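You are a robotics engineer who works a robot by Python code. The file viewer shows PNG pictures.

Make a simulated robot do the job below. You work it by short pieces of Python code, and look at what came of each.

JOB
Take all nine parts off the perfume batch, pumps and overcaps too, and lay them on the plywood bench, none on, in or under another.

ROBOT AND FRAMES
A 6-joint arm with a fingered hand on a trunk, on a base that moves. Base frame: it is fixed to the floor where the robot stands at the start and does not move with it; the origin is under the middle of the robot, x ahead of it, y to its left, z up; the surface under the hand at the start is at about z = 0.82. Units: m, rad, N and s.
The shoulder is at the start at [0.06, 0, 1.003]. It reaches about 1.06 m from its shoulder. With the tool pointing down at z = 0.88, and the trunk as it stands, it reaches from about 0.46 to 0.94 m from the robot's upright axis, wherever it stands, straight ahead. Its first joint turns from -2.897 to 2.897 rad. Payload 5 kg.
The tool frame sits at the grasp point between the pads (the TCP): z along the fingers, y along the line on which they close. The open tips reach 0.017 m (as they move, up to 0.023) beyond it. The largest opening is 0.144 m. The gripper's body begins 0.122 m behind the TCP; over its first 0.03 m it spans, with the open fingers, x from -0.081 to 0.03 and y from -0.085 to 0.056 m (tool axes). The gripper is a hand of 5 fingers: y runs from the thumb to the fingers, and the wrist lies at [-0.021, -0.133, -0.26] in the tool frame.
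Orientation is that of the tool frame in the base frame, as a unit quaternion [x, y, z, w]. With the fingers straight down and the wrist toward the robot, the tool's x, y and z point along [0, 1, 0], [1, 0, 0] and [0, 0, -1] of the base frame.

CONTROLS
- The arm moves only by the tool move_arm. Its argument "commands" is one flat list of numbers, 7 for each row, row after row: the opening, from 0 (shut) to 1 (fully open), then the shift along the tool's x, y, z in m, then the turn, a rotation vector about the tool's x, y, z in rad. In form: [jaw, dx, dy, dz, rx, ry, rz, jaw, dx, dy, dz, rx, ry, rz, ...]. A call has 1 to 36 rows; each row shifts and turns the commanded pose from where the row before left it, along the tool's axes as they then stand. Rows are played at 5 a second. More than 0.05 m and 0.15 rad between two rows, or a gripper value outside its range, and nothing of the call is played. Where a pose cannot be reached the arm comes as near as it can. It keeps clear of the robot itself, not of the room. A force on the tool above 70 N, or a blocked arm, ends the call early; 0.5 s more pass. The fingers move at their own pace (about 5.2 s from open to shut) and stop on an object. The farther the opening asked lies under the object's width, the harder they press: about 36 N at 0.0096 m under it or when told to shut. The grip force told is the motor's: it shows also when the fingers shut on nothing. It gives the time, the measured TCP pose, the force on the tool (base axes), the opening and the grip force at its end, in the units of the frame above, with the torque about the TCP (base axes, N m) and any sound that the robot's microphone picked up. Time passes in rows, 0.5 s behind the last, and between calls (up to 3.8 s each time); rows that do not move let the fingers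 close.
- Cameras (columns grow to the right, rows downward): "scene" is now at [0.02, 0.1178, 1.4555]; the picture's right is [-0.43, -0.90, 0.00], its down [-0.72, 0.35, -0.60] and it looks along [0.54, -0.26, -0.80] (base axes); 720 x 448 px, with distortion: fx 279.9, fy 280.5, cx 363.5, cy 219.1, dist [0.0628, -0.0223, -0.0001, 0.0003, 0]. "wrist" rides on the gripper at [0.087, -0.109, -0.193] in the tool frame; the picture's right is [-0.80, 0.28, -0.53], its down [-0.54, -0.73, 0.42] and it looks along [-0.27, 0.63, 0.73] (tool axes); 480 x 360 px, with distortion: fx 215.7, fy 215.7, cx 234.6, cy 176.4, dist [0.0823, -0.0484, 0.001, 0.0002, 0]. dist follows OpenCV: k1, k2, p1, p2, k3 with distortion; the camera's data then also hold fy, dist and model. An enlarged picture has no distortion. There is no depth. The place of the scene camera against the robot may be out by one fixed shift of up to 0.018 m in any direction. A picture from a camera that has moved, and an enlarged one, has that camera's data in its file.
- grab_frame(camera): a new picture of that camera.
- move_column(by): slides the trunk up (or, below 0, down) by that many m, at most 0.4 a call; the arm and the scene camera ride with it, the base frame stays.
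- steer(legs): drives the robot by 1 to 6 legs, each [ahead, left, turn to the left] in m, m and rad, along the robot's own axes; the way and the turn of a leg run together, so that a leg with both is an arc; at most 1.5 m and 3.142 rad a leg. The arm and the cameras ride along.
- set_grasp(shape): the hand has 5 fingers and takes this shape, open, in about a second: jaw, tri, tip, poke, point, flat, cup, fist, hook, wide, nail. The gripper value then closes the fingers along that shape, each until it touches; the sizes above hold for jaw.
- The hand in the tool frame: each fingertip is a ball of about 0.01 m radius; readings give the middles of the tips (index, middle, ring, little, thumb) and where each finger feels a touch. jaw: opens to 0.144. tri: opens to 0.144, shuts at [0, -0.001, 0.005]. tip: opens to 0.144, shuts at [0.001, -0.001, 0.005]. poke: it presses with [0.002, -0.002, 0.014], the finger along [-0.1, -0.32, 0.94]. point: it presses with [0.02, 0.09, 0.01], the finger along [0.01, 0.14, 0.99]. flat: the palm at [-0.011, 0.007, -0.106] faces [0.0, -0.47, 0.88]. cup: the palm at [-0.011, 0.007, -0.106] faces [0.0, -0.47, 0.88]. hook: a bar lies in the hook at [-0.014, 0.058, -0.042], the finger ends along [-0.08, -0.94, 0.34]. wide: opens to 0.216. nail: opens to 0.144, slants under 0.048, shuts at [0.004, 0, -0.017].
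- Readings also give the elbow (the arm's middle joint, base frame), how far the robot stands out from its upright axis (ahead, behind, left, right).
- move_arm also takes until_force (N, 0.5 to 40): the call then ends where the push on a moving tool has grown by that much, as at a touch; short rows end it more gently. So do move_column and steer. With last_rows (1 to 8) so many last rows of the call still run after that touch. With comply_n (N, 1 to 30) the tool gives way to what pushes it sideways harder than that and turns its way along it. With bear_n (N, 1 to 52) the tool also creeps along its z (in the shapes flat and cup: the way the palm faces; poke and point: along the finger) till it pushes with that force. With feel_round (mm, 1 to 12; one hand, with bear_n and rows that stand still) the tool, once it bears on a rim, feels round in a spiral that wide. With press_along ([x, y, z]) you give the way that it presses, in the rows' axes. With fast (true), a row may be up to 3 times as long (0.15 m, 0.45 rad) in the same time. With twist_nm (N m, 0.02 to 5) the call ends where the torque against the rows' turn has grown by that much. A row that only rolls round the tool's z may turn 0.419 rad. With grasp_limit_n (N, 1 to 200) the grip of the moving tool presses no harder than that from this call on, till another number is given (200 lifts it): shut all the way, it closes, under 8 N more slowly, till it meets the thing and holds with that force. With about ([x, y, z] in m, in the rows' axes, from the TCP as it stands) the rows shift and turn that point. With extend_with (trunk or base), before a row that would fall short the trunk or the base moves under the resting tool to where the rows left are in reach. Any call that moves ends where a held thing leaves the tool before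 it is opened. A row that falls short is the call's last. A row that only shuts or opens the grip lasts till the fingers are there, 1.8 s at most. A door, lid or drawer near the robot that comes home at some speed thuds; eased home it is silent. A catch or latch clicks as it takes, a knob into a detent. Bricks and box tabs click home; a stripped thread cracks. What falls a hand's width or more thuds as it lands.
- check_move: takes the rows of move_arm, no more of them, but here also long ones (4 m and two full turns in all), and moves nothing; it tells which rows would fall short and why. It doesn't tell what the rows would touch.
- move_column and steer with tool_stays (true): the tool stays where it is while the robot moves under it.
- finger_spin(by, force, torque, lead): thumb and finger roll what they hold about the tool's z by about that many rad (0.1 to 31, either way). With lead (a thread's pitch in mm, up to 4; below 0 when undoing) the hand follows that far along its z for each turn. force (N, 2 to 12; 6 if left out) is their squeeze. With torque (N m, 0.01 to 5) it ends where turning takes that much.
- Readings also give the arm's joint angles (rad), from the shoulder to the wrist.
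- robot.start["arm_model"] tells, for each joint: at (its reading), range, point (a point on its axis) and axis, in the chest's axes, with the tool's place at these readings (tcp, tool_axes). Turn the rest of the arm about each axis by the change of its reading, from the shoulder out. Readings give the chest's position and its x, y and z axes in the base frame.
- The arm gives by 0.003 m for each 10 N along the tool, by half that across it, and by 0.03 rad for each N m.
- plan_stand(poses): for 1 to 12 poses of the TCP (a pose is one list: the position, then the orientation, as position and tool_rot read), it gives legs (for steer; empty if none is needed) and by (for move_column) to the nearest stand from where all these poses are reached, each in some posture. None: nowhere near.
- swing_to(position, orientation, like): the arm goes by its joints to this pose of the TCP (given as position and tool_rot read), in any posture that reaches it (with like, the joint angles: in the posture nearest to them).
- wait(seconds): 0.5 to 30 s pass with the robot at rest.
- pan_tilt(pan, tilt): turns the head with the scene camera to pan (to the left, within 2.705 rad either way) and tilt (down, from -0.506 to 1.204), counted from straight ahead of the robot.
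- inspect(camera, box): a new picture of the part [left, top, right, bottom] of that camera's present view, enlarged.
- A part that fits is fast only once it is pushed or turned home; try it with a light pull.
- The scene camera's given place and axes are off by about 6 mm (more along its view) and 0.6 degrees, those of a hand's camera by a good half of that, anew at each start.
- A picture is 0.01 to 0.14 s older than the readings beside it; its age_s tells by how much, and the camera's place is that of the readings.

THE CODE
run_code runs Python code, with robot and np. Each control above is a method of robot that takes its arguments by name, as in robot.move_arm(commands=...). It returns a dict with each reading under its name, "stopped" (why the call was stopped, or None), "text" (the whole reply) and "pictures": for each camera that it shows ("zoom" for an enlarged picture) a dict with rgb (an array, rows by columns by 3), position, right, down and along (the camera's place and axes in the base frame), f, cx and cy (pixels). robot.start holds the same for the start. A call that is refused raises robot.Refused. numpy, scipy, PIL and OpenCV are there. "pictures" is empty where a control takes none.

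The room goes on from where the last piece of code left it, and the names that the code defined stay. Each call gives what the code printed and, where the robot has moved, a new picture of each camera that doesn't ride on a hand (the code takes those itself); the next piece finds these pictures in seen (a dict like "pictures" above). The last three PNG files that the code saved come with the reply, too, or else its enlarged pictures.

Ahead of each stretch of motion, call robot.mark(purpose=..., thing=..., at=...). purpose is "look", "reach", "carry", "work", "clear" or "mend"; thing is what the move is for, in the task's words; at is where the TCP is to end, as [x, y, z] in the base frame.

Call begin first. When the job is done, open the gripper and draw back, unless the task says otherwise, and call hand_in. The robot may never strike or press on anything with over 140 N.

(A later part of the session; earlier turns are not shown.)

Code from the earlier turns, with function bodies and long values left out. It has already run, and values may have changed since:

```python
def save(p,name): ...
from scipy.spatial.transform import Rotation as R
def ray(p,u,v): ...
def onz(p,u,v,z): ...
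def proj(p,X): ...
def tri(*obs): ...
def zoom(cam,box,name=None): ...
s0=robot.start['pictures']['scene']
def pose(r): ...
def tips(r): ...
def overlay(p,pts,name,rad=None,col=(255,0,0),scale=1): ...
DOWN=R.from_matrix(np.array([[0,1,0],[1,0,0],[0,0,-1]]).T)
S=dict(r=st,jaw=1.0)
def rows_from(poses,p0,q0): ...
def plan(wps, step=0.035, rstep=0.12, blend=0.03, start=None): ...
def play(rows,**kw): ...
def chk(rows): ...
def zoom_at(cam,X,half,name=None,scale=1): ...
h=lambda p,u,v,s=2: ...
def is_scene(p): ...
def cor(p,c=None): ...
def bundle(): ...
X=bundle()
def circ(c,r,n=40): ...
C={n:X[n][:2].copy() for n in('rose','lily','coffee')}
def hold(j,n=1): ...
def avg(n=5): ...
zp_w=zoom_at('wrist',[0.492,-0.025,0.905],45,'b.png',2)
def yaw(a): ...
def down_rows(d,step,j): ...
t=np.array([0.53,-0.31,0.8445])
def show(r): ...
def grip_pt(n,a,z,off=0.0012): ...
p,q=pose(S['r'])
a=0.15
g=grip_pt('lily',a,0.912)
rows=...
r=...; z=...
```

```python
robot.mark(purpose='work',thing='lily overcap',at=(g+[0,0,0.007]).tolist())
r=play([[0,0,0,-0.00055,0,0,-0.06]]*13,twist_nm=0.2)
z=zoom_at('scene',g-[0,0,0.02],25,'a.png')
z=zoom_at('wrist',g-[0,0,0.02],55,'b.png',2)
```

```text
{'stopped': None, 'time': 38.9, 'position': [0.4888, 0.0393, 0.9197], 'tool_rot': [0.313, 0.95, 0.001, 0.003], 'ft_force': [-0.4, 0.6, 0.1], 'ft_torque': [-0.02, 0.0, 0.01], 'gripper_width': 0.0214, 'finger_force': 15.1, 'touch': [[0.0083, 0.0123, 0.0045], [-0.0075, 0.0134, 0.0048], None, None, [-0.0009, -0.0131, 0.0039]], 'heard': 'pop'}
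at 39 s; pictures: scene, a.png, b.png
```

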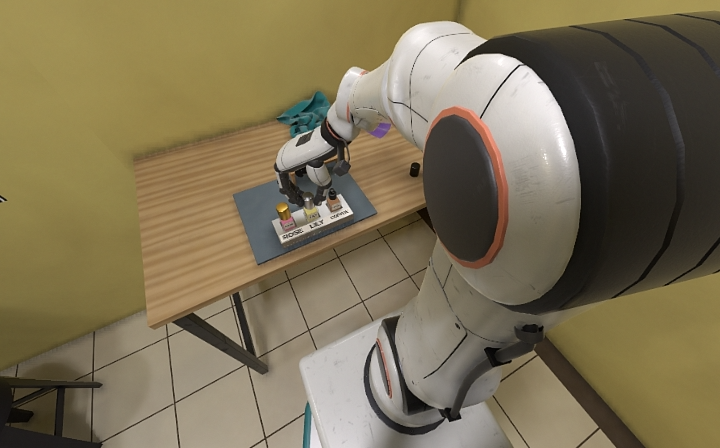

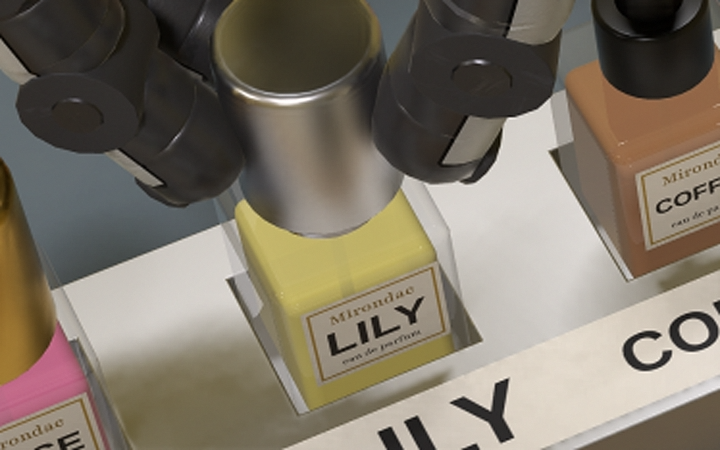

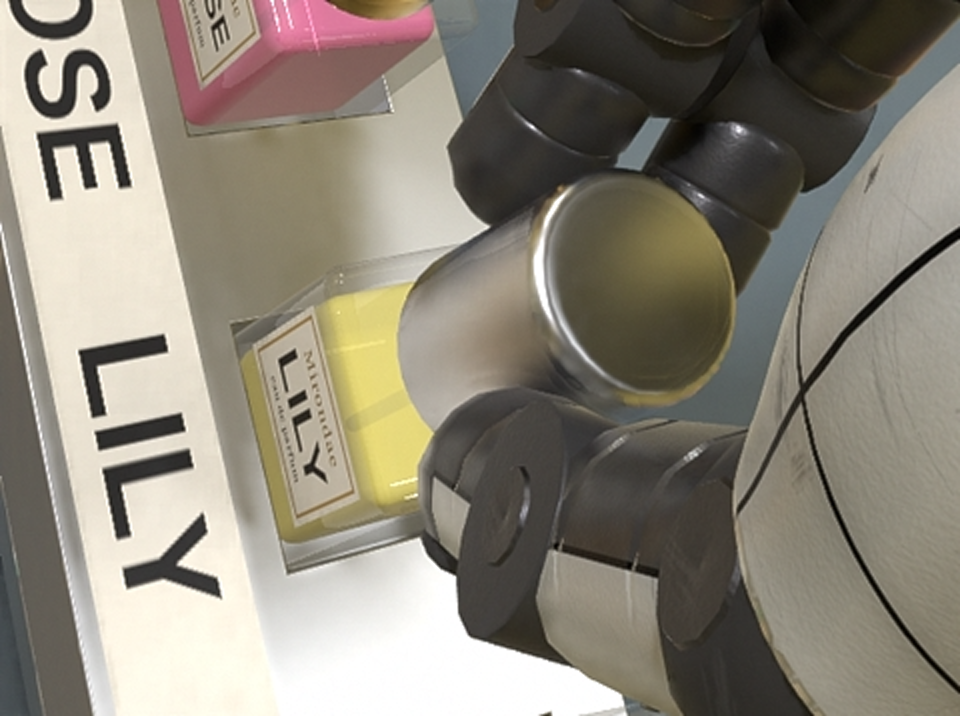

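```python
t=np.array([0.53,-0.25,0.843])
robot.mark(purpose='carry',thing='lily overcap',at=t.tolist())
p,q=pose(S['r'])
r=play(plan([(p+[0,0,0.036],None,0)],step=0.012),until_force=5)
z=zoom_at('scene',g-[0,0,0.01],28,'a.png')
if not r['stopped'] and r['ft_force'][2]>-1.2:
    rows=plan([(p+[0,-0.005,0.05],None,0),([0.50,-0.09,0.965],yaw(0.6),0),(t+[0,0,0.065],yaw(0.15),0),(t+[0,0,0.006],yaw(0.1),0)],step=0.03,blend=0.02)
    r=play(rows)
    r=play(down_rows(0.012,0.0015,0),until_force=2.5)
    z=zoom_at('wrist',t-[0,0,0.015],70,'b.png',2)
    z=zoom_at('scene',t,35,'c.png')
```

```text
{'stopped': None, 'time': 40.7, 'position': [0.4876, 0.0392, 0.9538], 'tool_rot': [0.314, 0.949, 0.001, 0.002], 'ft_force': [0.0, 0.3, 0.3], 'ft_torque': [0.02, -0.01, 0.0], 'gripper_width': 0.0221, 'finger_force': 9.9, 'touch': [[0.0083, 0.0116, 0.0055], [-0.0075, 0.0117, 0.0049], None, None, [-0.0006, -0.0124, 0.0035]]}
{'stopped': None, 'time': 44.5, 'position': [0.5298, -0.2503, 0.849], 'tool_rot': [0.67, 0.742, -0.002, -0.002], 'ft_force': [-0.3, -0.3, 0.5], 'ft_torque': [0.0, -0.03, -0.03], 'gripper_width': 0.0207, 'finger_force': 10.7, 'touch': [[0.0078, 0.0124, 0.006], [-0.0068, 0.012, 0.0056], None, None, [-0.0011, -0.013, 0.0033]]}
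{'stopped': "stopped in row 7: the force on the tool changed by as much as was asked; the commanded pose now lies on the row's line, as far along as the tool got", 'time': 46.4, 'position': [0.5296, -0.2508, 0.842], 'tool_rot': [0.67, 0.742, -0.002, -0.003], 'ft_force': [-0.6, 0.8, 2.0], 'ft_torque': [0.0, 0.01, -0.02], 'gripper_width': 0.0202, 'finger_force': 13.3, 'touch': [[0.0078, 0.0125, 0.005], [-0.0071, 0.011, 0.0049], None, None, [-0.0011, -0.0128, 0.0038]]}
at 46 s; pictures: scene, a.png, b.png, c.png
```

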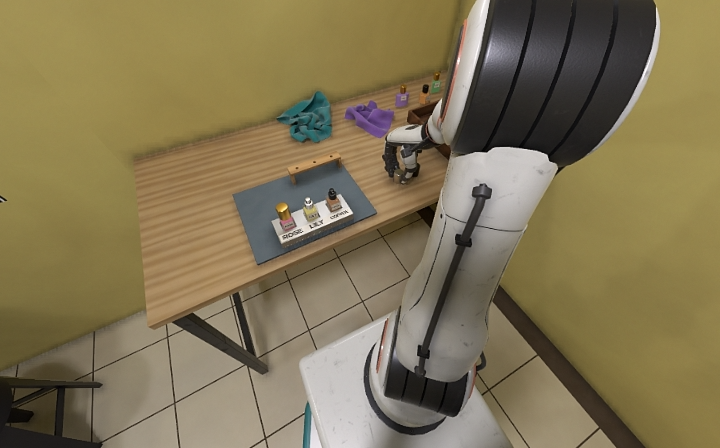

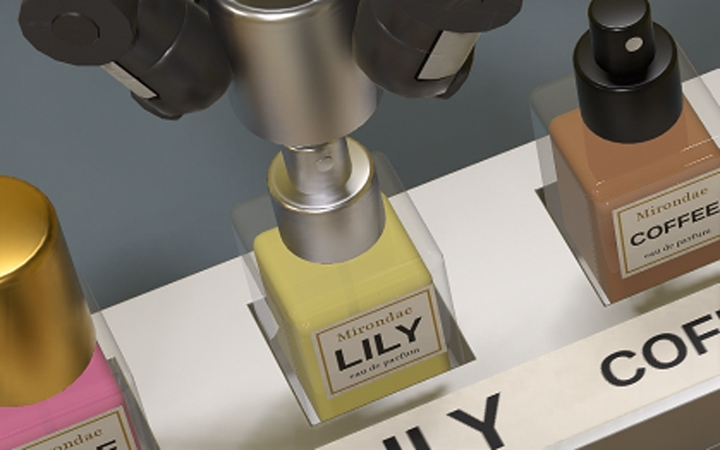

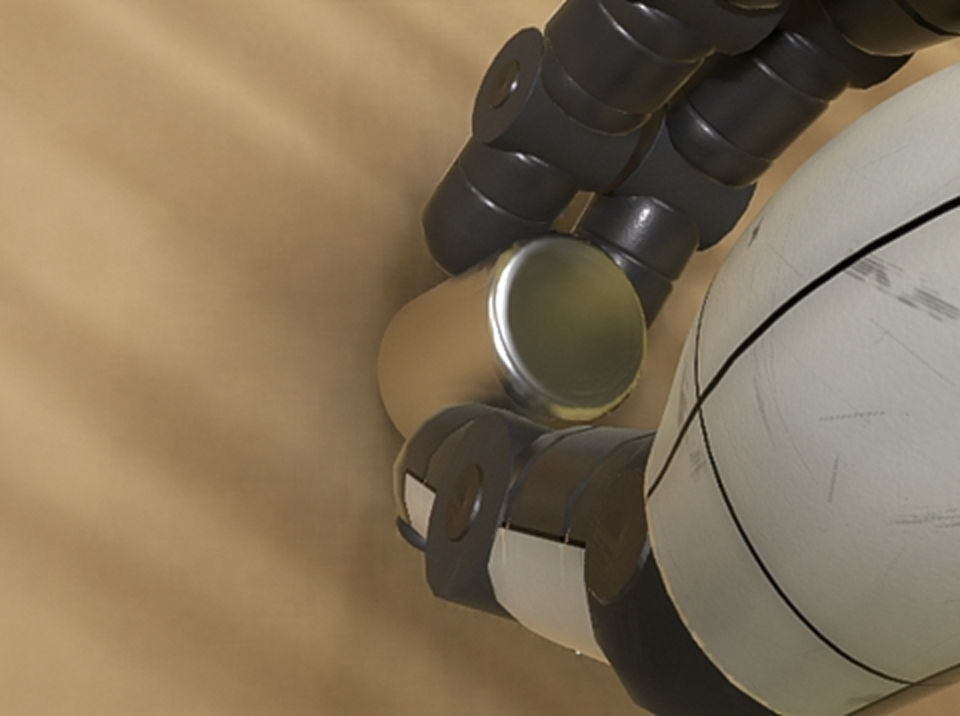

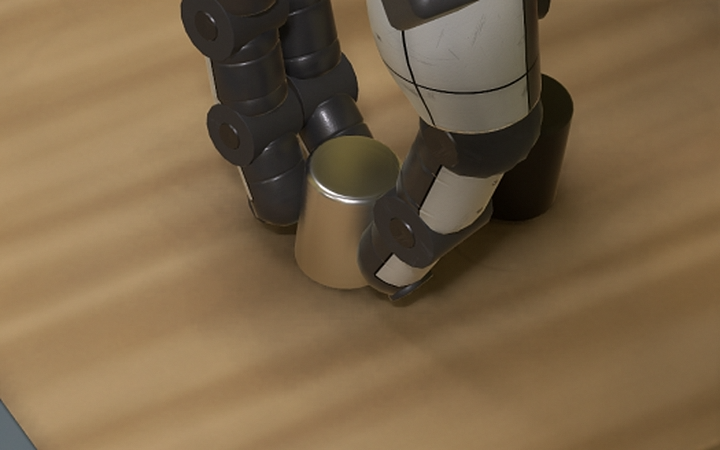

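```python
p,q=pose(S['r'])
robot.mark(purpose='clear',thing='lily overcap',at=(p+[0,0,0.05]).tolist())
r=play(hold(0.32,1))
z=zoom_at('scene',t,35,'c.png')
a=0.28; g=grip_pt('rose',a,0.912,0.002)
robot.mark(purpose='reach',thing='rose overcap',at=g.tolist())
rows=plan([(p+[0,0,0.075],None,0.32),([0.505,-0.09,0.965],yaw(0.15),0.32),(g+[0,0,0.055],yaw(a),0.32),(g+[0,0,0.025],yaw(a),0.32)],step=0.03,blend=0.025); chk(rows)
r=play(rows)
r=play(plan([(g,yaw(a),0.28)],step=0.012))
z=zoom_at('wrist',g-[0,0,0.01],60,'a.png',2)
if np.linalg.norm(np.array(r['position'])-g)<0.0025 and not r['stopped']:
    r=play(hold(0,2),grasp_limit_n=15)
    z=zoom_at('wrist',g-[0,0,0.01],60,'b.png',2)
```

```text
{'stopped': None, 'time': 48.1, 'position': [0.5297, -0.2508, 0.8415], 'tool_rot': [0.671, 0.742, -0.001, -0.003], 'ft_force': [0.1, 0.4, 0.5], 'mean force': [0.04, -0.11, 0.47], 'ft_torque': [-0.01, -0.04, 0.0], 'gripper_width': 0.0468, 'finger_force': 0.0}
every row is in reach
fingertips at the last pose, as now bent (base frame): [[0.512, 0.127, 0.932], [0.518, 0.104, 0.933], [0.482, 0.069, 1.018], [0.486, 0.053, 1.026], [0.451, 0.096, 0.934]]
{'stopped': None, 'time': 52.4, 'position': [0.484, 0.1062, 0.9377], 'tool_rot': [0.603, 0.798, 0.0, 0.003], 'ft_force': [0.7, 0.2, -0.1], 'ft_torque': [0.01, 0.0, -0.01], 'gripper_width': 0.0472, 'finger_force': 0.1}
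{'stopped': None, 'time': 53.6, 'position': [0.4843, 0.1044, 0.9123], 'tool_rot': [0.599, 0.8, 0.0, -0.001], 'ft_force': [0.0, -0.8, -1.2], 'ft_torque': [-0.01, 0.03, 0.0], 'gripper_width': 0.0385, 'finger_force': 0.1}
{'stopped': None, 'time': 55.3, 'position': [0.4845, 0.1044, 0.9124], 'tool_rot': [0.599, 0.8, 0.0, -0.001], 'ft_force': [0.2, 0.7, 0.3], 'mean force': [0.27, 0.03, 0.47], 'ft_torque': [-0.02, 0.0, -0.04], 'gripper_width': 0.0204, 'finger_force': 10.6, 'touch': [[0.0112, 0.0121, 0.006], [-0.0067, 0.0126, 0.0064], None, None, [-0.0006, -0.0128, 0.0024]]}
at 55 s; pictures: scene, c.png, a.png, b.png
```

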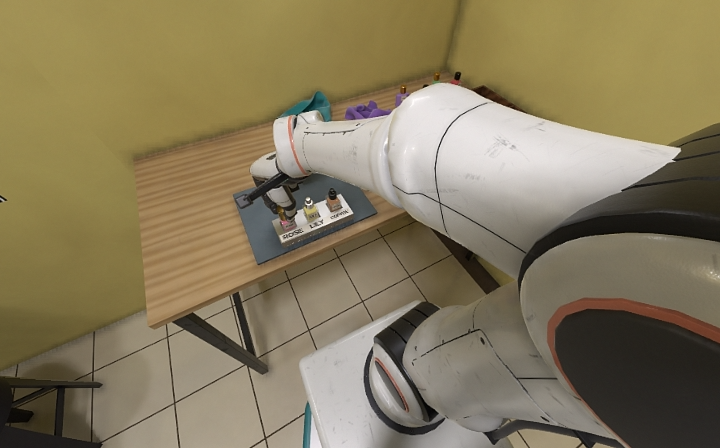

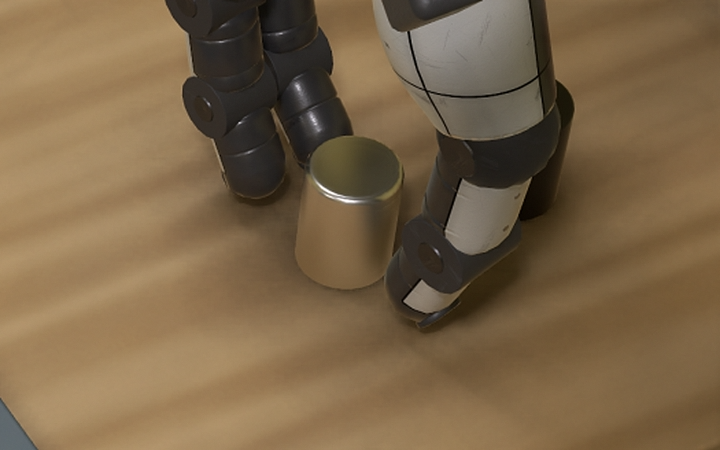

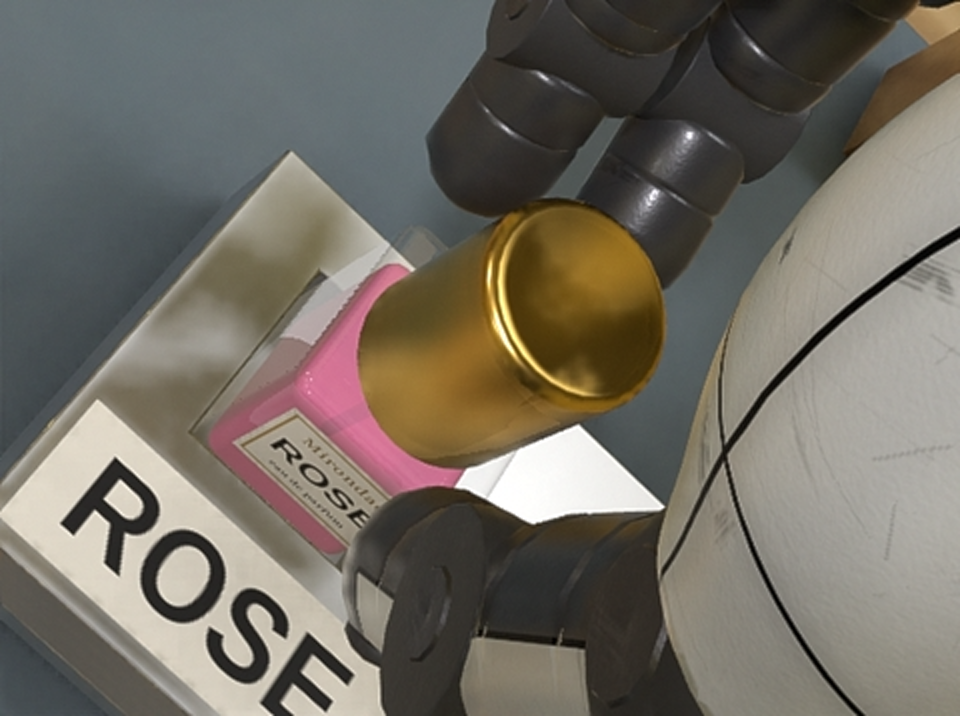

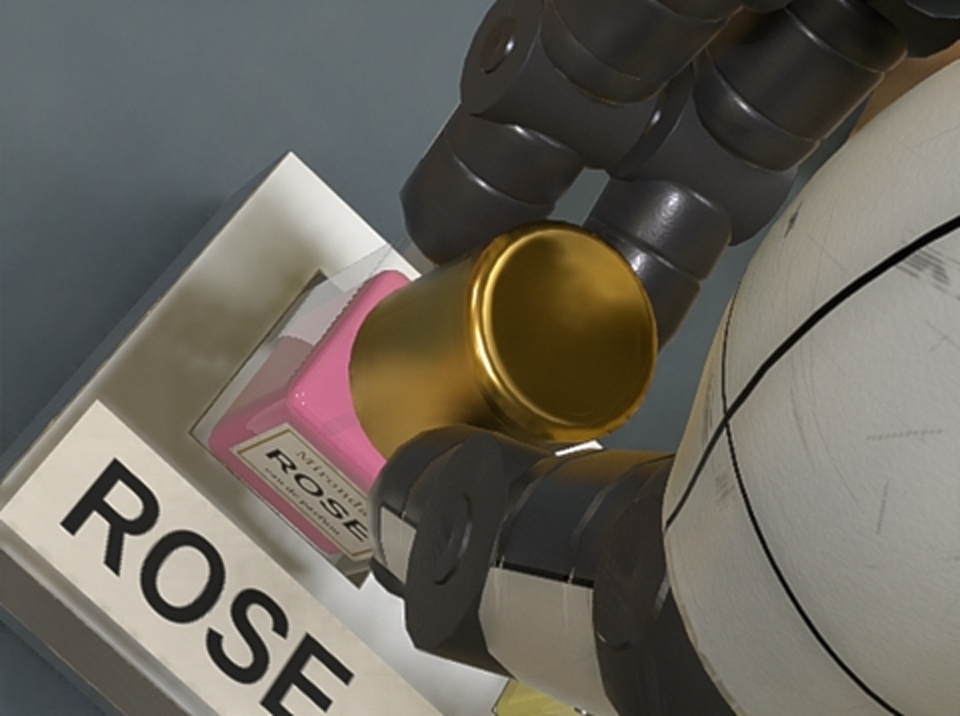

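```python
robot.mark(purpose='work',thing='rose overcap',at=(g+[0,0,0.007]).tolist())
r=play([[0,0,0.001,-0.00055,0,0,-0.06]]*2+[[0,0,0,-0.00055,0,0,-0.06]]*11,twist_nm=0.2)
z=zoom_at('scene',g-[0,0,0.02],25,'a.png')
z=zoom_at('wrist',g-[0,0,0.02],55,'b.png',2)
```

```text
{'stopped': None, 'time': 58.3, 'position': [0.4849, 0.1045, 0.921], 'tool_rot': [0.25, 0.968, 0.001, -0.005], 'ft_force': [0.7, -0.8, 1.0], 'ft_torque': [-0.04, -0.01, 0.01], 'gripper_width': 0.0202, 'finger_force': 14.9, 'touch': [[0.01, 0.0124, 0.0061], [-0.0074, 0.0131, 0.0064], None, None, [-0.0013, -0.0131, 0.0032]], 'heard': 'pop'}
at 58 s; pictures: scene, a.png, b.png
```

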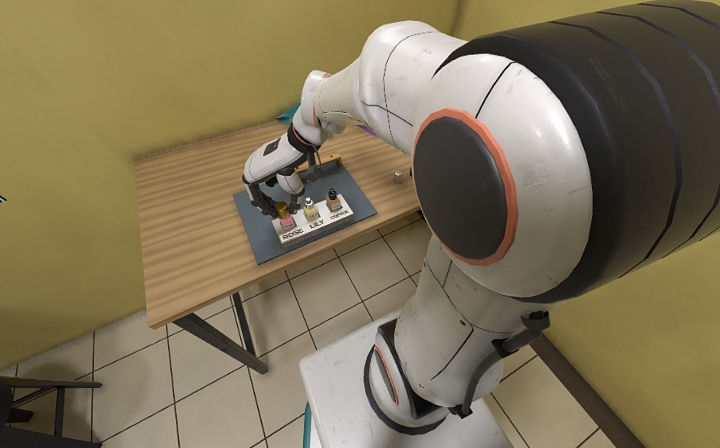

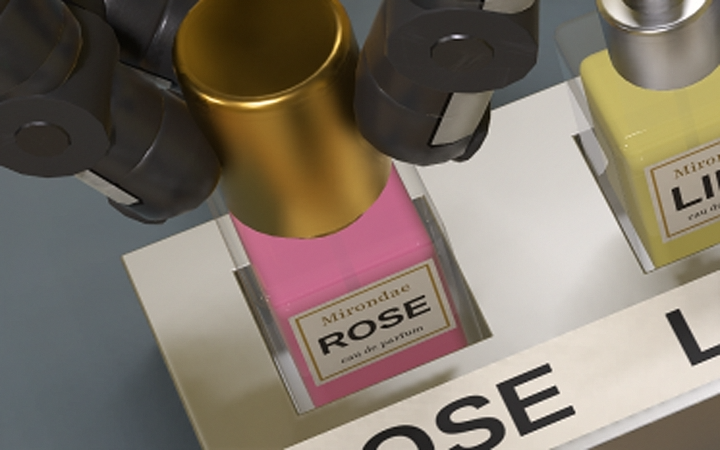

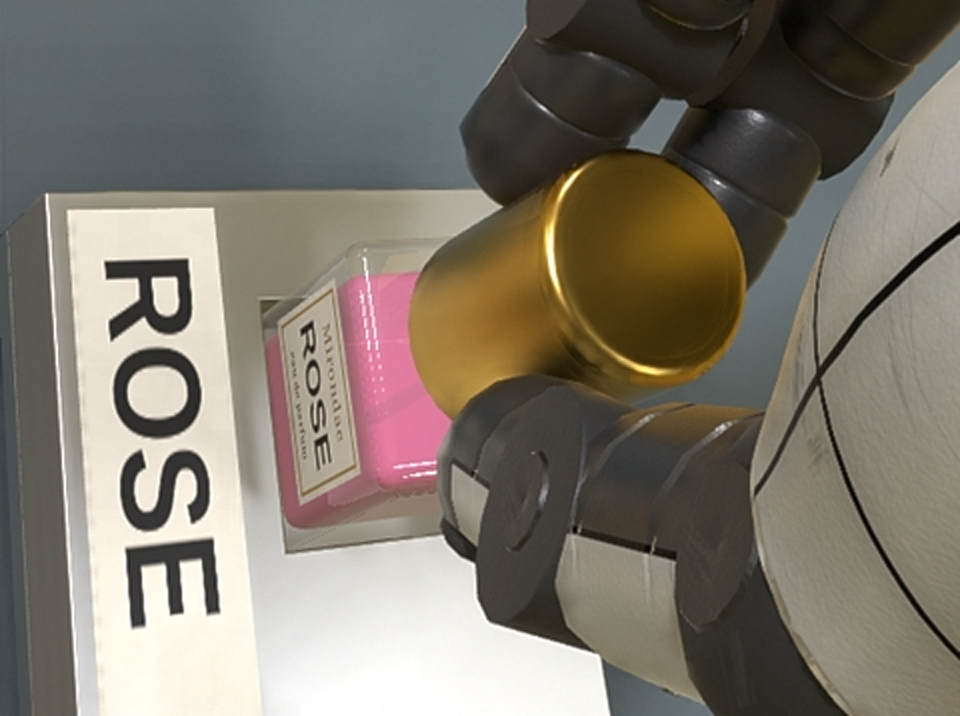

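```python
t=np.array([0.53,-0.19,0.843])
robot.mark(purpose='carry',thing='rose overcap',at=t.tolist())
p,q=pose(S['r'])
r=play(plan([(p+[0,0,0.036],None,0)],step=0.012),until_force=5)
z=zoom_at('scene',g-[0,0,0.01],28,'a.png')
if not r['stopped'] and r['ft_force'][2]>-1.0:
    rows=plan([(p+[0,-0.005,0.05],None,0),([0.50,-0.07,0.965],yaw(0.5),0),(t+[0,0,0.07],yaw(0.15),0),(t+[0,0,0.006],yaw(0.1),0)],step=0.03,blend=0.02)
    r=play(rows)
    r=play(down_rows(0.012,0.0015,0),until_force=2.5)
    z=zoom_at('scene',t,35,'b.png')
    zP=zoom('scene',[270,183,350,233],'c.png')
```

```text
{'stopped': None, 'time': 60.2, 'position': [0.485, 0.1045, 0.9572], 'tool_rot': [0.252, 0.968, 0.001, -0.004], 'ft_force': [-0.4, 0.5, 0.5], 'ft_torque': [0.0, 0.02, -0.03], 'gripper_width': 0.0203, 'finger_force': 14.9, 'touch': [[0.0102, 0.0123, 0.0057], [-0.0066, 0.0129, 0.0046], None, None, [-0.0004, -0.0126, 0.0033]]}
{'stopped': None, 'time': 63.6, 'position': [0.5288, -0.1899, 0.8481], 'tool_rot': [0.669, 0.743, 0.0, 0.001], 'ft_force': [0.4, -1.0, -0.6], 'ft_torque': [0.0, 0.01, 0.0], 'gripper_width': 0.0207, 'finger_force': 10.5, 'touch': [[0.0103, 0.0114, 0.0063], [-0.0074, 0.0127, 0.0061], None, None, [0.0005, -0.0124, 0.003]]}
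{'stopped': "stopped in row 6: the force on the tool changed by as much as was asked; the commanded pose now lies on the row's line, as far along as the tool got", 'time': 65.2, 'position': [0.5314, -0.1907, 0.8435], 'tool_rot': [0.669, 0.743, 0.001, 0.001], 'ft_force': [-0.1, -0.4, 0.9], 'ft_torque': [0.01, -0.01, 0.04], 'gripper_width': 0.0202, 'finger_force': 12.9, 'touch': [[0.0106, 0.0118, 0.0059], [-0.0074, 0.0132, 0.006], None, None, [-0.0014, -0.0131, 0.0036]]}
at 65 s; pictures: scene, a.png, b.png, c.png
```

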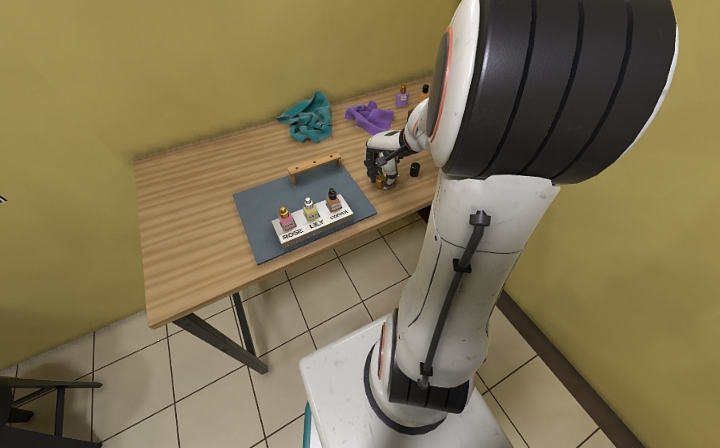

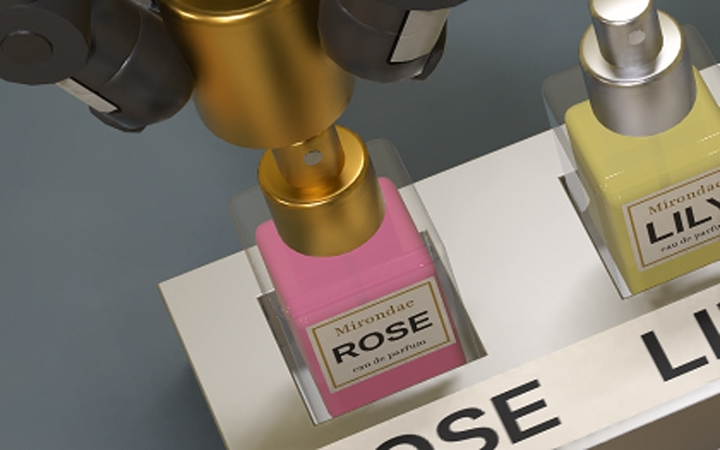

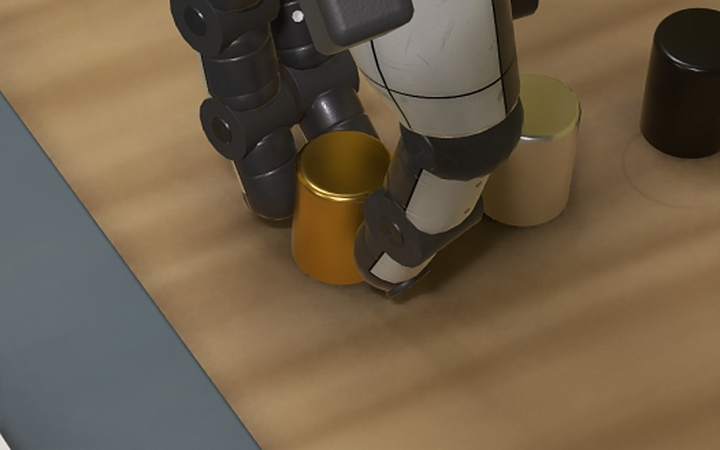

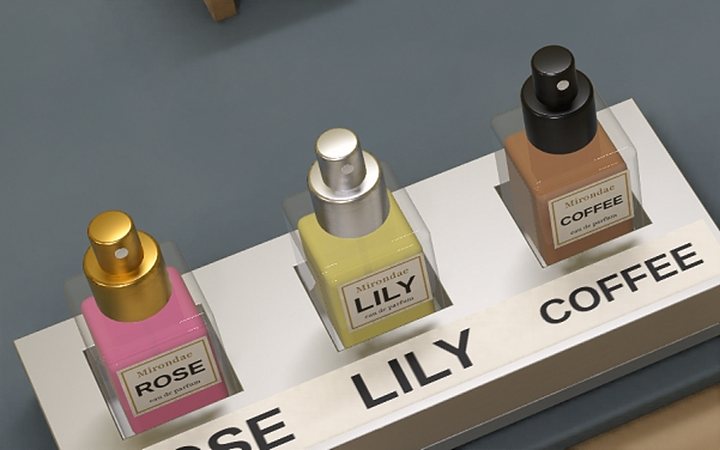

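```python
def pump_pts(c):
    return np.vstack([circ([*c,0.888],0.0105,30),circ([*c,0.903],0.0105,30),circ([*c,0.917],0.006,20)])
def sq(c,h,z,a=0.05):
    t=np.linspace(-h,h,12); e=np.vstack([np.c_[t,0*t+h],np.c_[t,0*t-h],np.c_[0*t+h,t],np.c_[0*t-h,t]])
    M=np.array([[np.cos(a),-np.sin(a)],[np.sin(a),np.cos(a)]]); e=e@M.T+c
    return np.c_[e,np.full(len(e),z)]
pts=np.vstack([np.vstack([pump_pts(C[n]),sq(C[n],0.017,0.884)]) for n in C])
overlay(cor(zP),pts,'a.png',scale=2); overlay(cor(zp_w),pts,'b.png',scale=2)
```

```text
at 65 s; pictures: a.png, b.png
```

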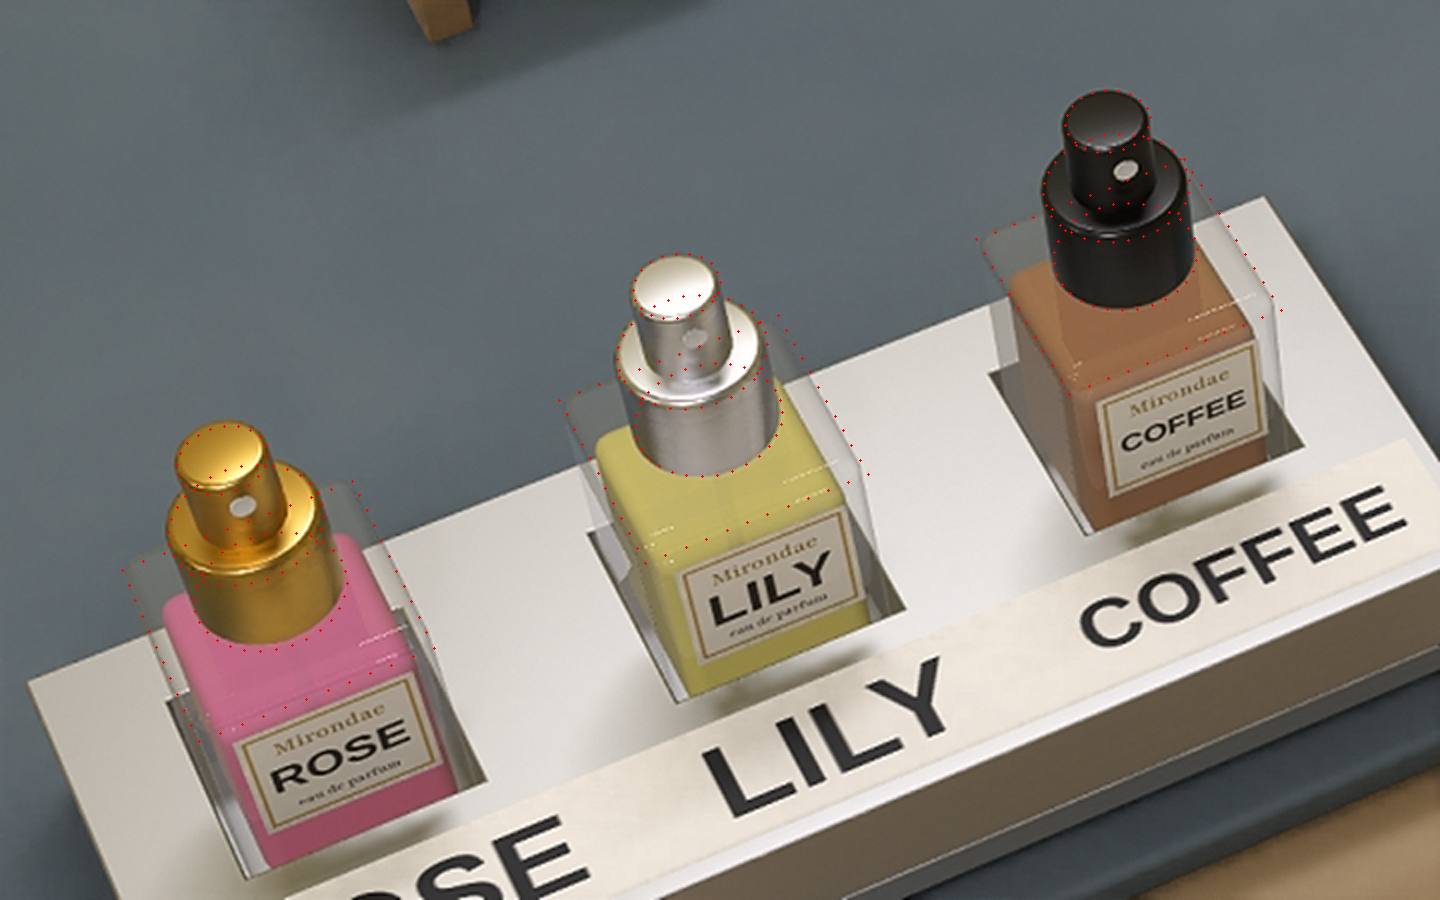

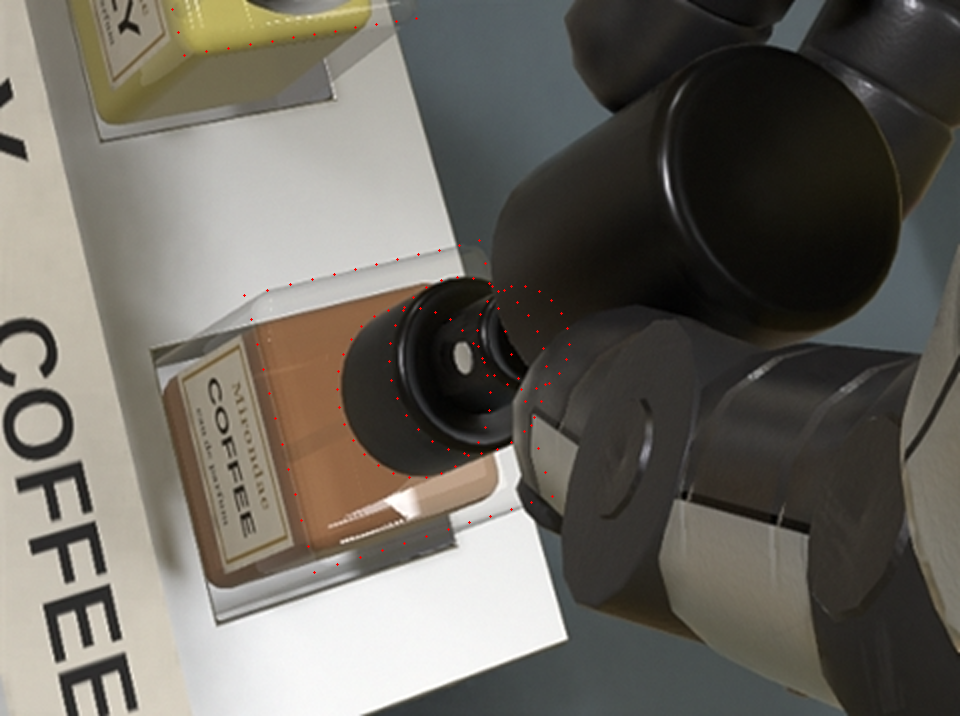

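```python
p,q=pose(S['r'])
robot.mark(purpose='clear',thing='rose overcap',at=[0.522,-0.16,0.94])
r=play(hold(0.32,1))
r=play(plan([(p+[0,0,0.06],None,0.36),([0.522,-0.16,0.94],None,0.45)],step=0.025))
a=0.05; g=grip_pt('coffee',a,0.903,0.0)
robot.mark(purpose='reach',thing='coffee pump',at=g.tolist())
r=show(robot.set_grasp(shape='tip')); print(r['fingertips'])
S['jaw']=0.26
rows=plan([([0.51,-0.11,0.96],yaw(a),0.26),(g+[0,0,0.057],yaw(a),0.26),(g+[0,0,0.03],yaw(a),0.26)],step=0.014,blend=0.025); chk(rows)
r=play(rows); print(r['fingertips'])
z=zoom_at('wrist',g+[0,0,0.01],70); overlay(cor(z),np.vstack([pump_pts(C['coffee']),tips(r)]),'a.png',scale=2)
```

```text
{'stopped': None, 'time': 66.9, 'position': [0.5314, -0.1907, 0.8434], 'tool_rot': [0.669, 0.743, 0.001, 0.001], 'ft_force': [0.2, 0.0, -0.1], 'mean force': [0.38, 0.18, 0.17], 'ft_torque': [0.02, 0.01, 0.05], 'gripper_width': 0.0475, 'finger_force': 0.0}
{'stopped': None, 'time': 68.6, 'position': [0.5227, -0.1585, 0.9398], 'tool_rot': [0.669, 0.743, 0.001, 0.002], 'ft_force': [1.5, 1.2, 0.0], 'ft_torque': [-0.01, -0.01, -0.01], 'gripper_width': 0.0644, 'finger_force': 0.0}
{'stopped': None, 'time': 69.5, 'position': [0.5227, -0.1588, 0.9396], 'tool_rot': [0.669, 0.743, 0.001, 0.002], 'ft_force': [0.0, -1.0, 0.8], 'ft_torque': [0.02, -0.02, 0.02], 'gripper_width': 0.1326, 'finger_force': 0.0}
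[[0.0004, 0.0804, 0.0039], [-0.0132, -0.0049, -0.0641], [-0.0363, -0.0105, -0.0785], [-0.0513, -0.0108, -0.0867], [0.0, -0.0831, 0.0029]]
every row is in reach
fingertips at the last pose, as now bent (base frame): [[0.571, -0.021, 0.929], [0.487, -0.038, 0.997], [0.483, -0.062, 1.012], [0.483, -0.077, 1.02], [0.409, -0.029, 0.93]]
{'stopped': None, 'time': 72.8, 'position': [0.4918, -0.0253, 0.9328], 'tool_rot': [0.688, 0.726, -0.001, 0.002], 'ft_force': [-0.4, -0.2, 0.3], 'ft_torque': [0.01, -0.01, 0.04], 'gripper_width': 0.0377, 'finger_force': 0.0}
[[0.0012, 0.0279, 0.0062], [-0.0133, -0.0041, -0.0668], [-0.035, -0.0095, -0.079], [-0.0509, -0.0123, -0.0878], [0.0007, -0.0298, 0.0034]]
at 73 s; pictures: scene, a.png
```

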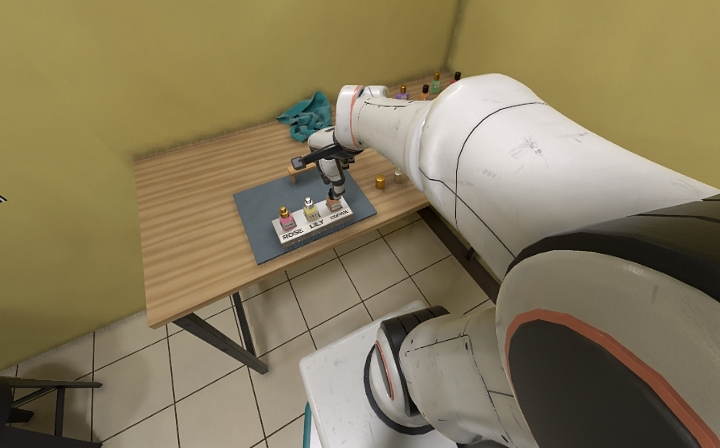

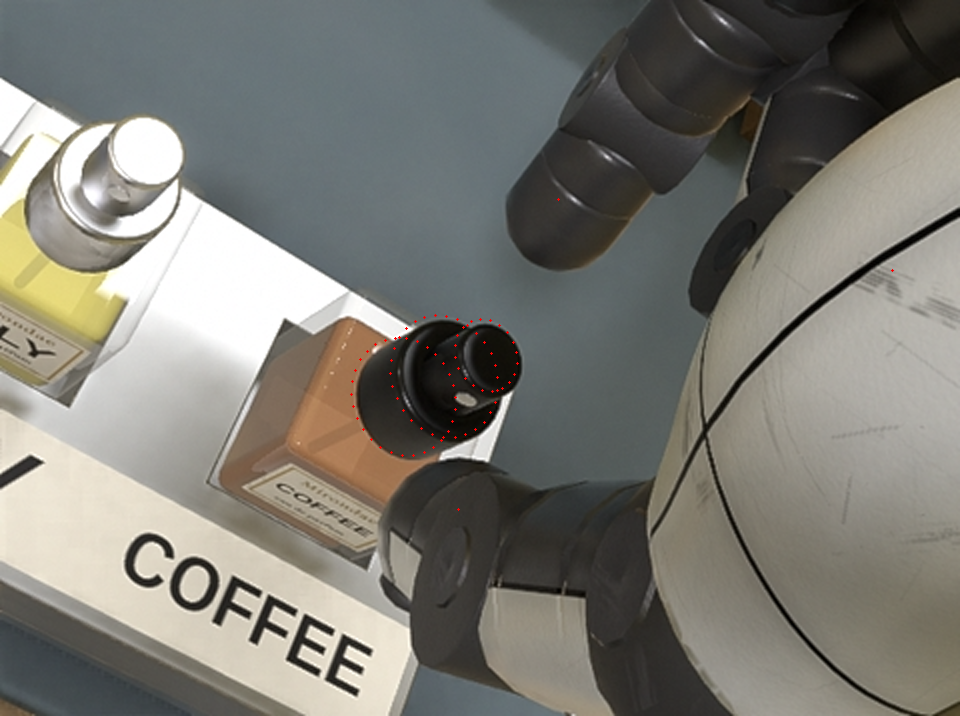

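```python
g=np.array([0.4927,-0.0265,0.9025])
r=play(plan([(g,yaw(a),0.24)],step=0.01))
z=zoom_at('wrist',g-[0,0,0.005],50); overlay(cor(z),tips(r),'a.png',0.01,scale=2)
if np.linalg.norm(np.array(r['position'])-g)<0.002 and not r['stopped']:
    r=play(hold(0,2),grasp_limit_n=14); print(r['fingertips'])
    z=zoom_at('wrist',g-[0,0,0.005],50,'b.png',2)
    z=zoom_at('scene',g-[0,0,0.01],25,'c.png')
```

```text
{'stopped': None, 'time': 74.1, 'position': [0.4924, -0.0272, 0.9023], 'tool_rot': [0.69, 0.724, 0.0, -0.001], 'ft_force': [-0.2, 0.7, -0.1], 'ft_torque': [-0.01, -0.01, 0.02], 'gripper_width': 0.0343, 'finger_force': 0.0}
{'stopped': None, 'time': 76.0, 'position': [0.4936, -0.0282, 0.9032], 'tool_rot': [0.691, 0.723, 0.002, 0.001], 'ft_force': [1.7, -1.1, 1.2], 'mean force': [1.48, -0.31, 0.5], 'ft_torque': [-0.02, -0.09, -0.04], 'gripper_width': 0.0149, 'finger_force': 14.1, 'touch': [[0.0015, 0.0099, 0.0065], None, None, None, [0.0008, -0.0118, 0.0031]]}
[[0.0011, 0.0153, 0.0051], [-0.0127, -0.0049, -0.0778], [-0.0346, -0.0094, -0.0892], [-0.0515, -0.0093, -0.0974], [0.0001, -0.0195, 0.0038]]
at 76 s; pictures: scene, a.png, b.png, c.png
```

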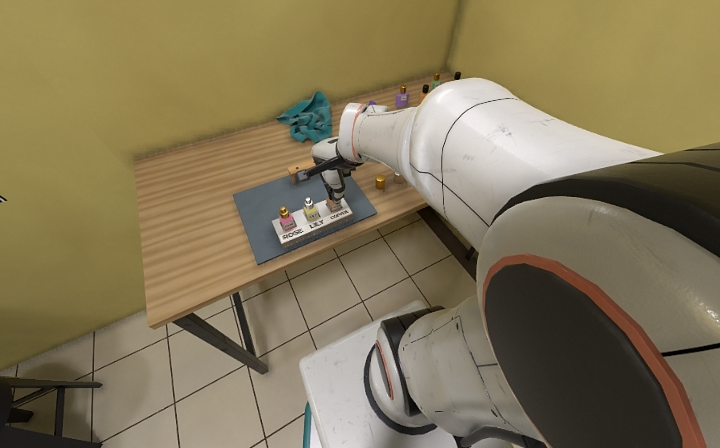

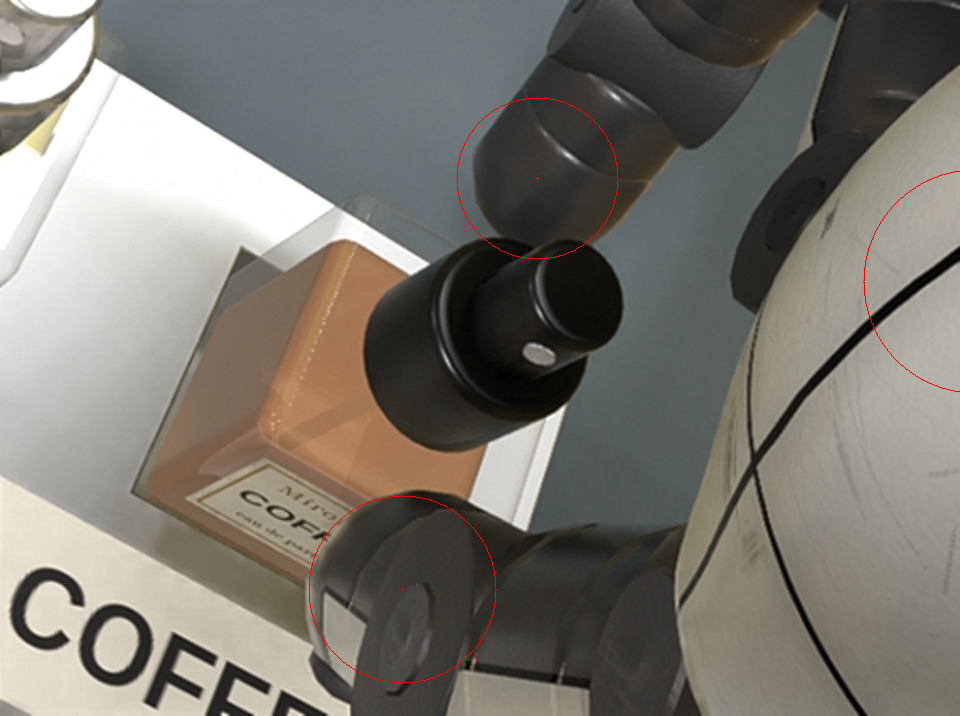

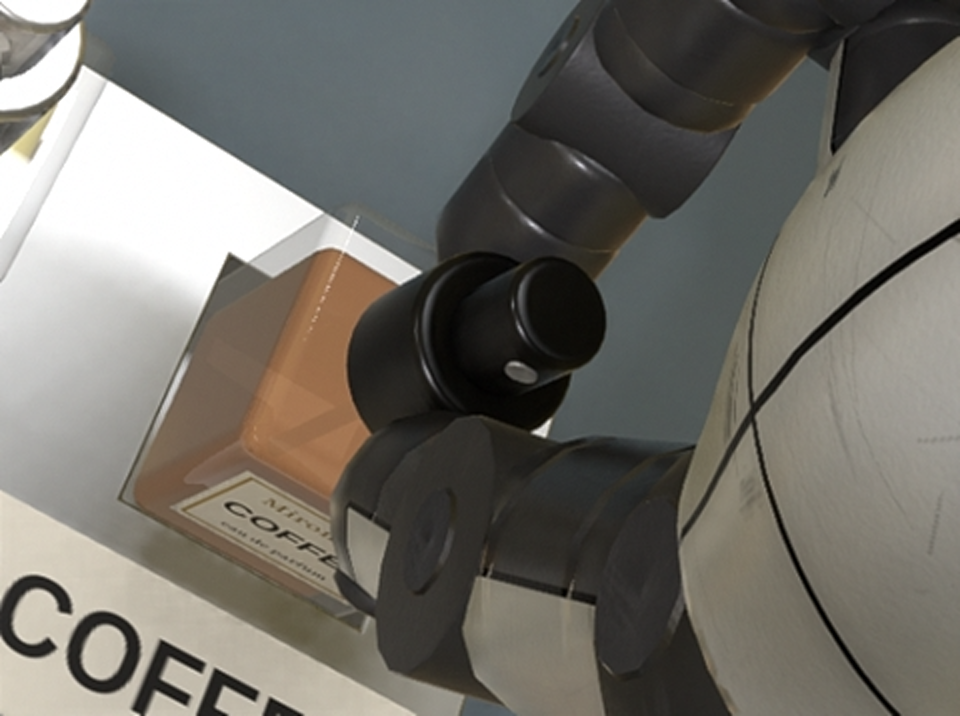

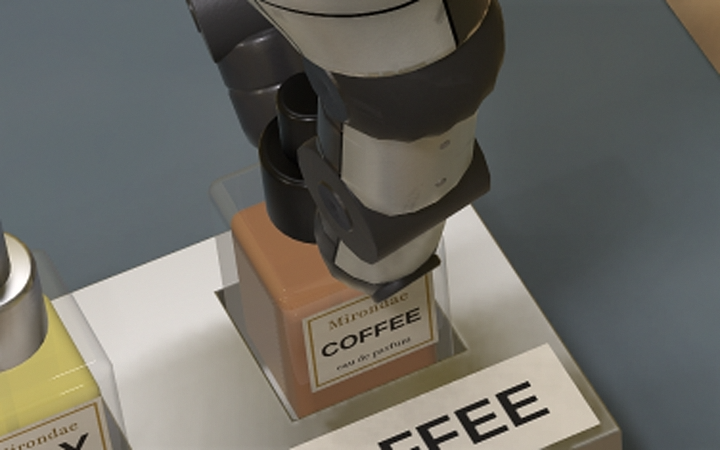

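```python
robot.mark(purpose='work',thing='coffee pump',at=(g+[0,0,0.005]).tolist())
r=play([[0,0.0005,0.0003,-0.0002,0,0,-0.06]]*2+[[0,0,0,-0.0004,0,0,-0.06]]*11,twist_nm=0.25,about=[0.001,-0.001,0]); print(r['fingertips'])
z=zoom_at('wrist',g-[0,0,0.005],50,'b.png',2)
z=zoom_at('scene',g-[0,0,0.01],25); overlay(cor(z),np.vstack([pump_pts(C['coffee']),sq(C['coffee'],0.017,0.884)]),'c.png')
```

```text
{'stopped': 'stopped in row 8: the torque grew by the amount asked; the commanded pose is now the measured one', 'time': 78.2, 'position': [0.4942, -0.0266, 0.9069], 'tool_rot': [0.528, 0.849, 0.002, -0.001], 'ft_force': [-0.3, -0.5, -0.3], 'ft_torque': [-0.03, -0.02, -0.19], 'gripper_width': 0.0147, 'finger_force': 13.6, 'touch': [[0.0035, 0.0122, 0.0094], None, None, None, [-0.0004, -0.0193, 0.0128]]}
[[0.0011, 0.0153, 0.0051], [-0.0117, -0.0039, -0.0831], [-0.0357, -0.0072, -0.0928], [-0.053, -0.0078, -0.1008], [0.0035, -0.0201, 0.0042]]
at 78 s; pictures: scene, b.png, c.png
```

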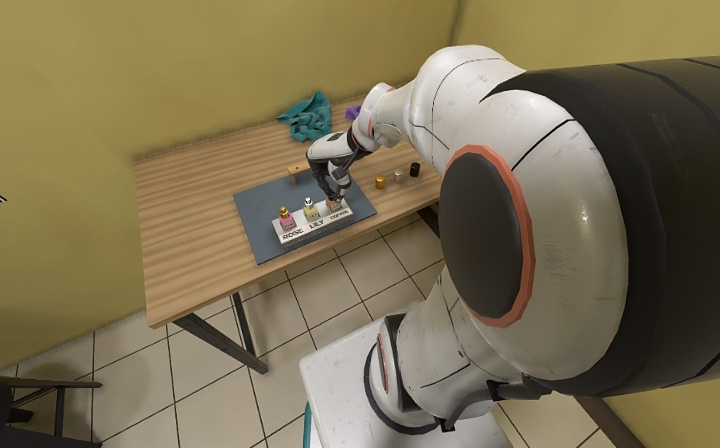

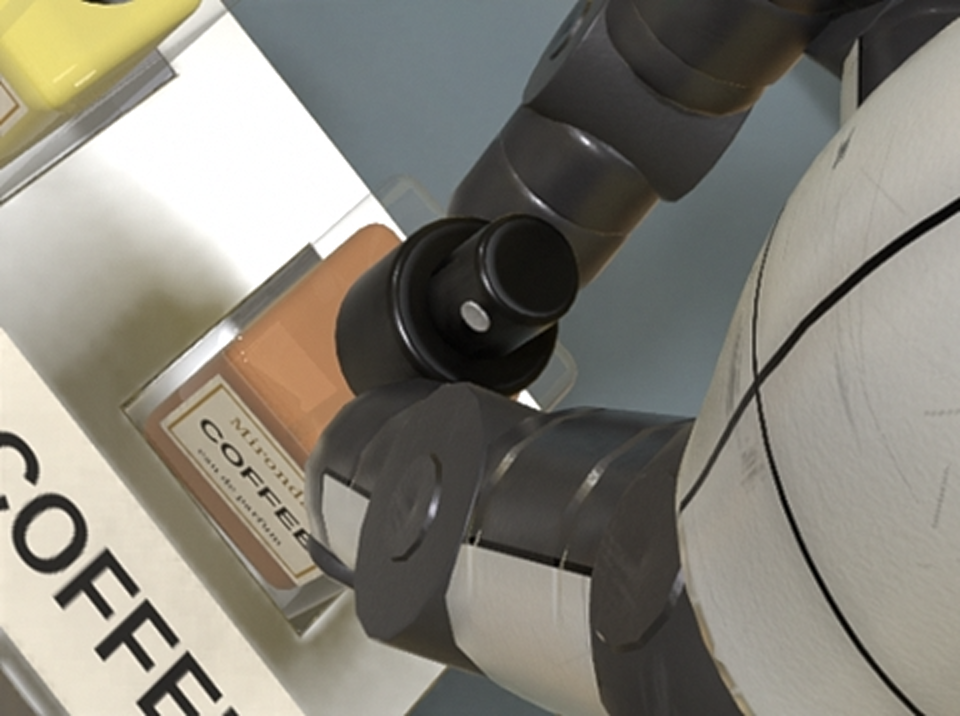

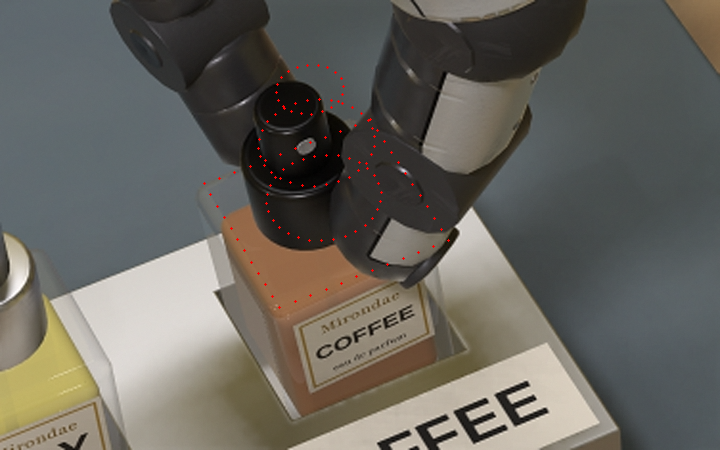

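```python
avg(3)
z=zoom_at('scene',[0.485,-0.03,0.885],15,'a.png',1.5)
z=zoom('scene',[270,183,360,240]); overlay(cor(z),np.array([X[n] for n in X if n.startswith(('nest','p'))]),'b.png',scale=1.5)
z=zoom_at('wrist',[0.48,-0.03,0.885],28,'c.png',2)
print(tips(S['r']))
```

```text
F [-0.0167 -1.0567 -0.6933] T [ 0.0233  0.03   -0.21  ] sd [0.0262 0.0082 0.0216] [0.4944, -0.0266, 0.9069] [0.528, 0.849, 0.002, -0.001] 0.0146 [[0.0039, 0.0121, 0.0084], None, None, None, [0.0003, -0.0194, 0.013]]
[[ 0.5076 -0.0188  0.9018]
 [ 0.496  -0.0392  0.9899]
 [ 0.5037 -0.0622  0.9995]
 [ 0.5108 -0.078   1.0075]
 [ 0.4748 -0.0323  0.9027]]
at 80 s; pictures: scene, a.png, b.png, c.png
```

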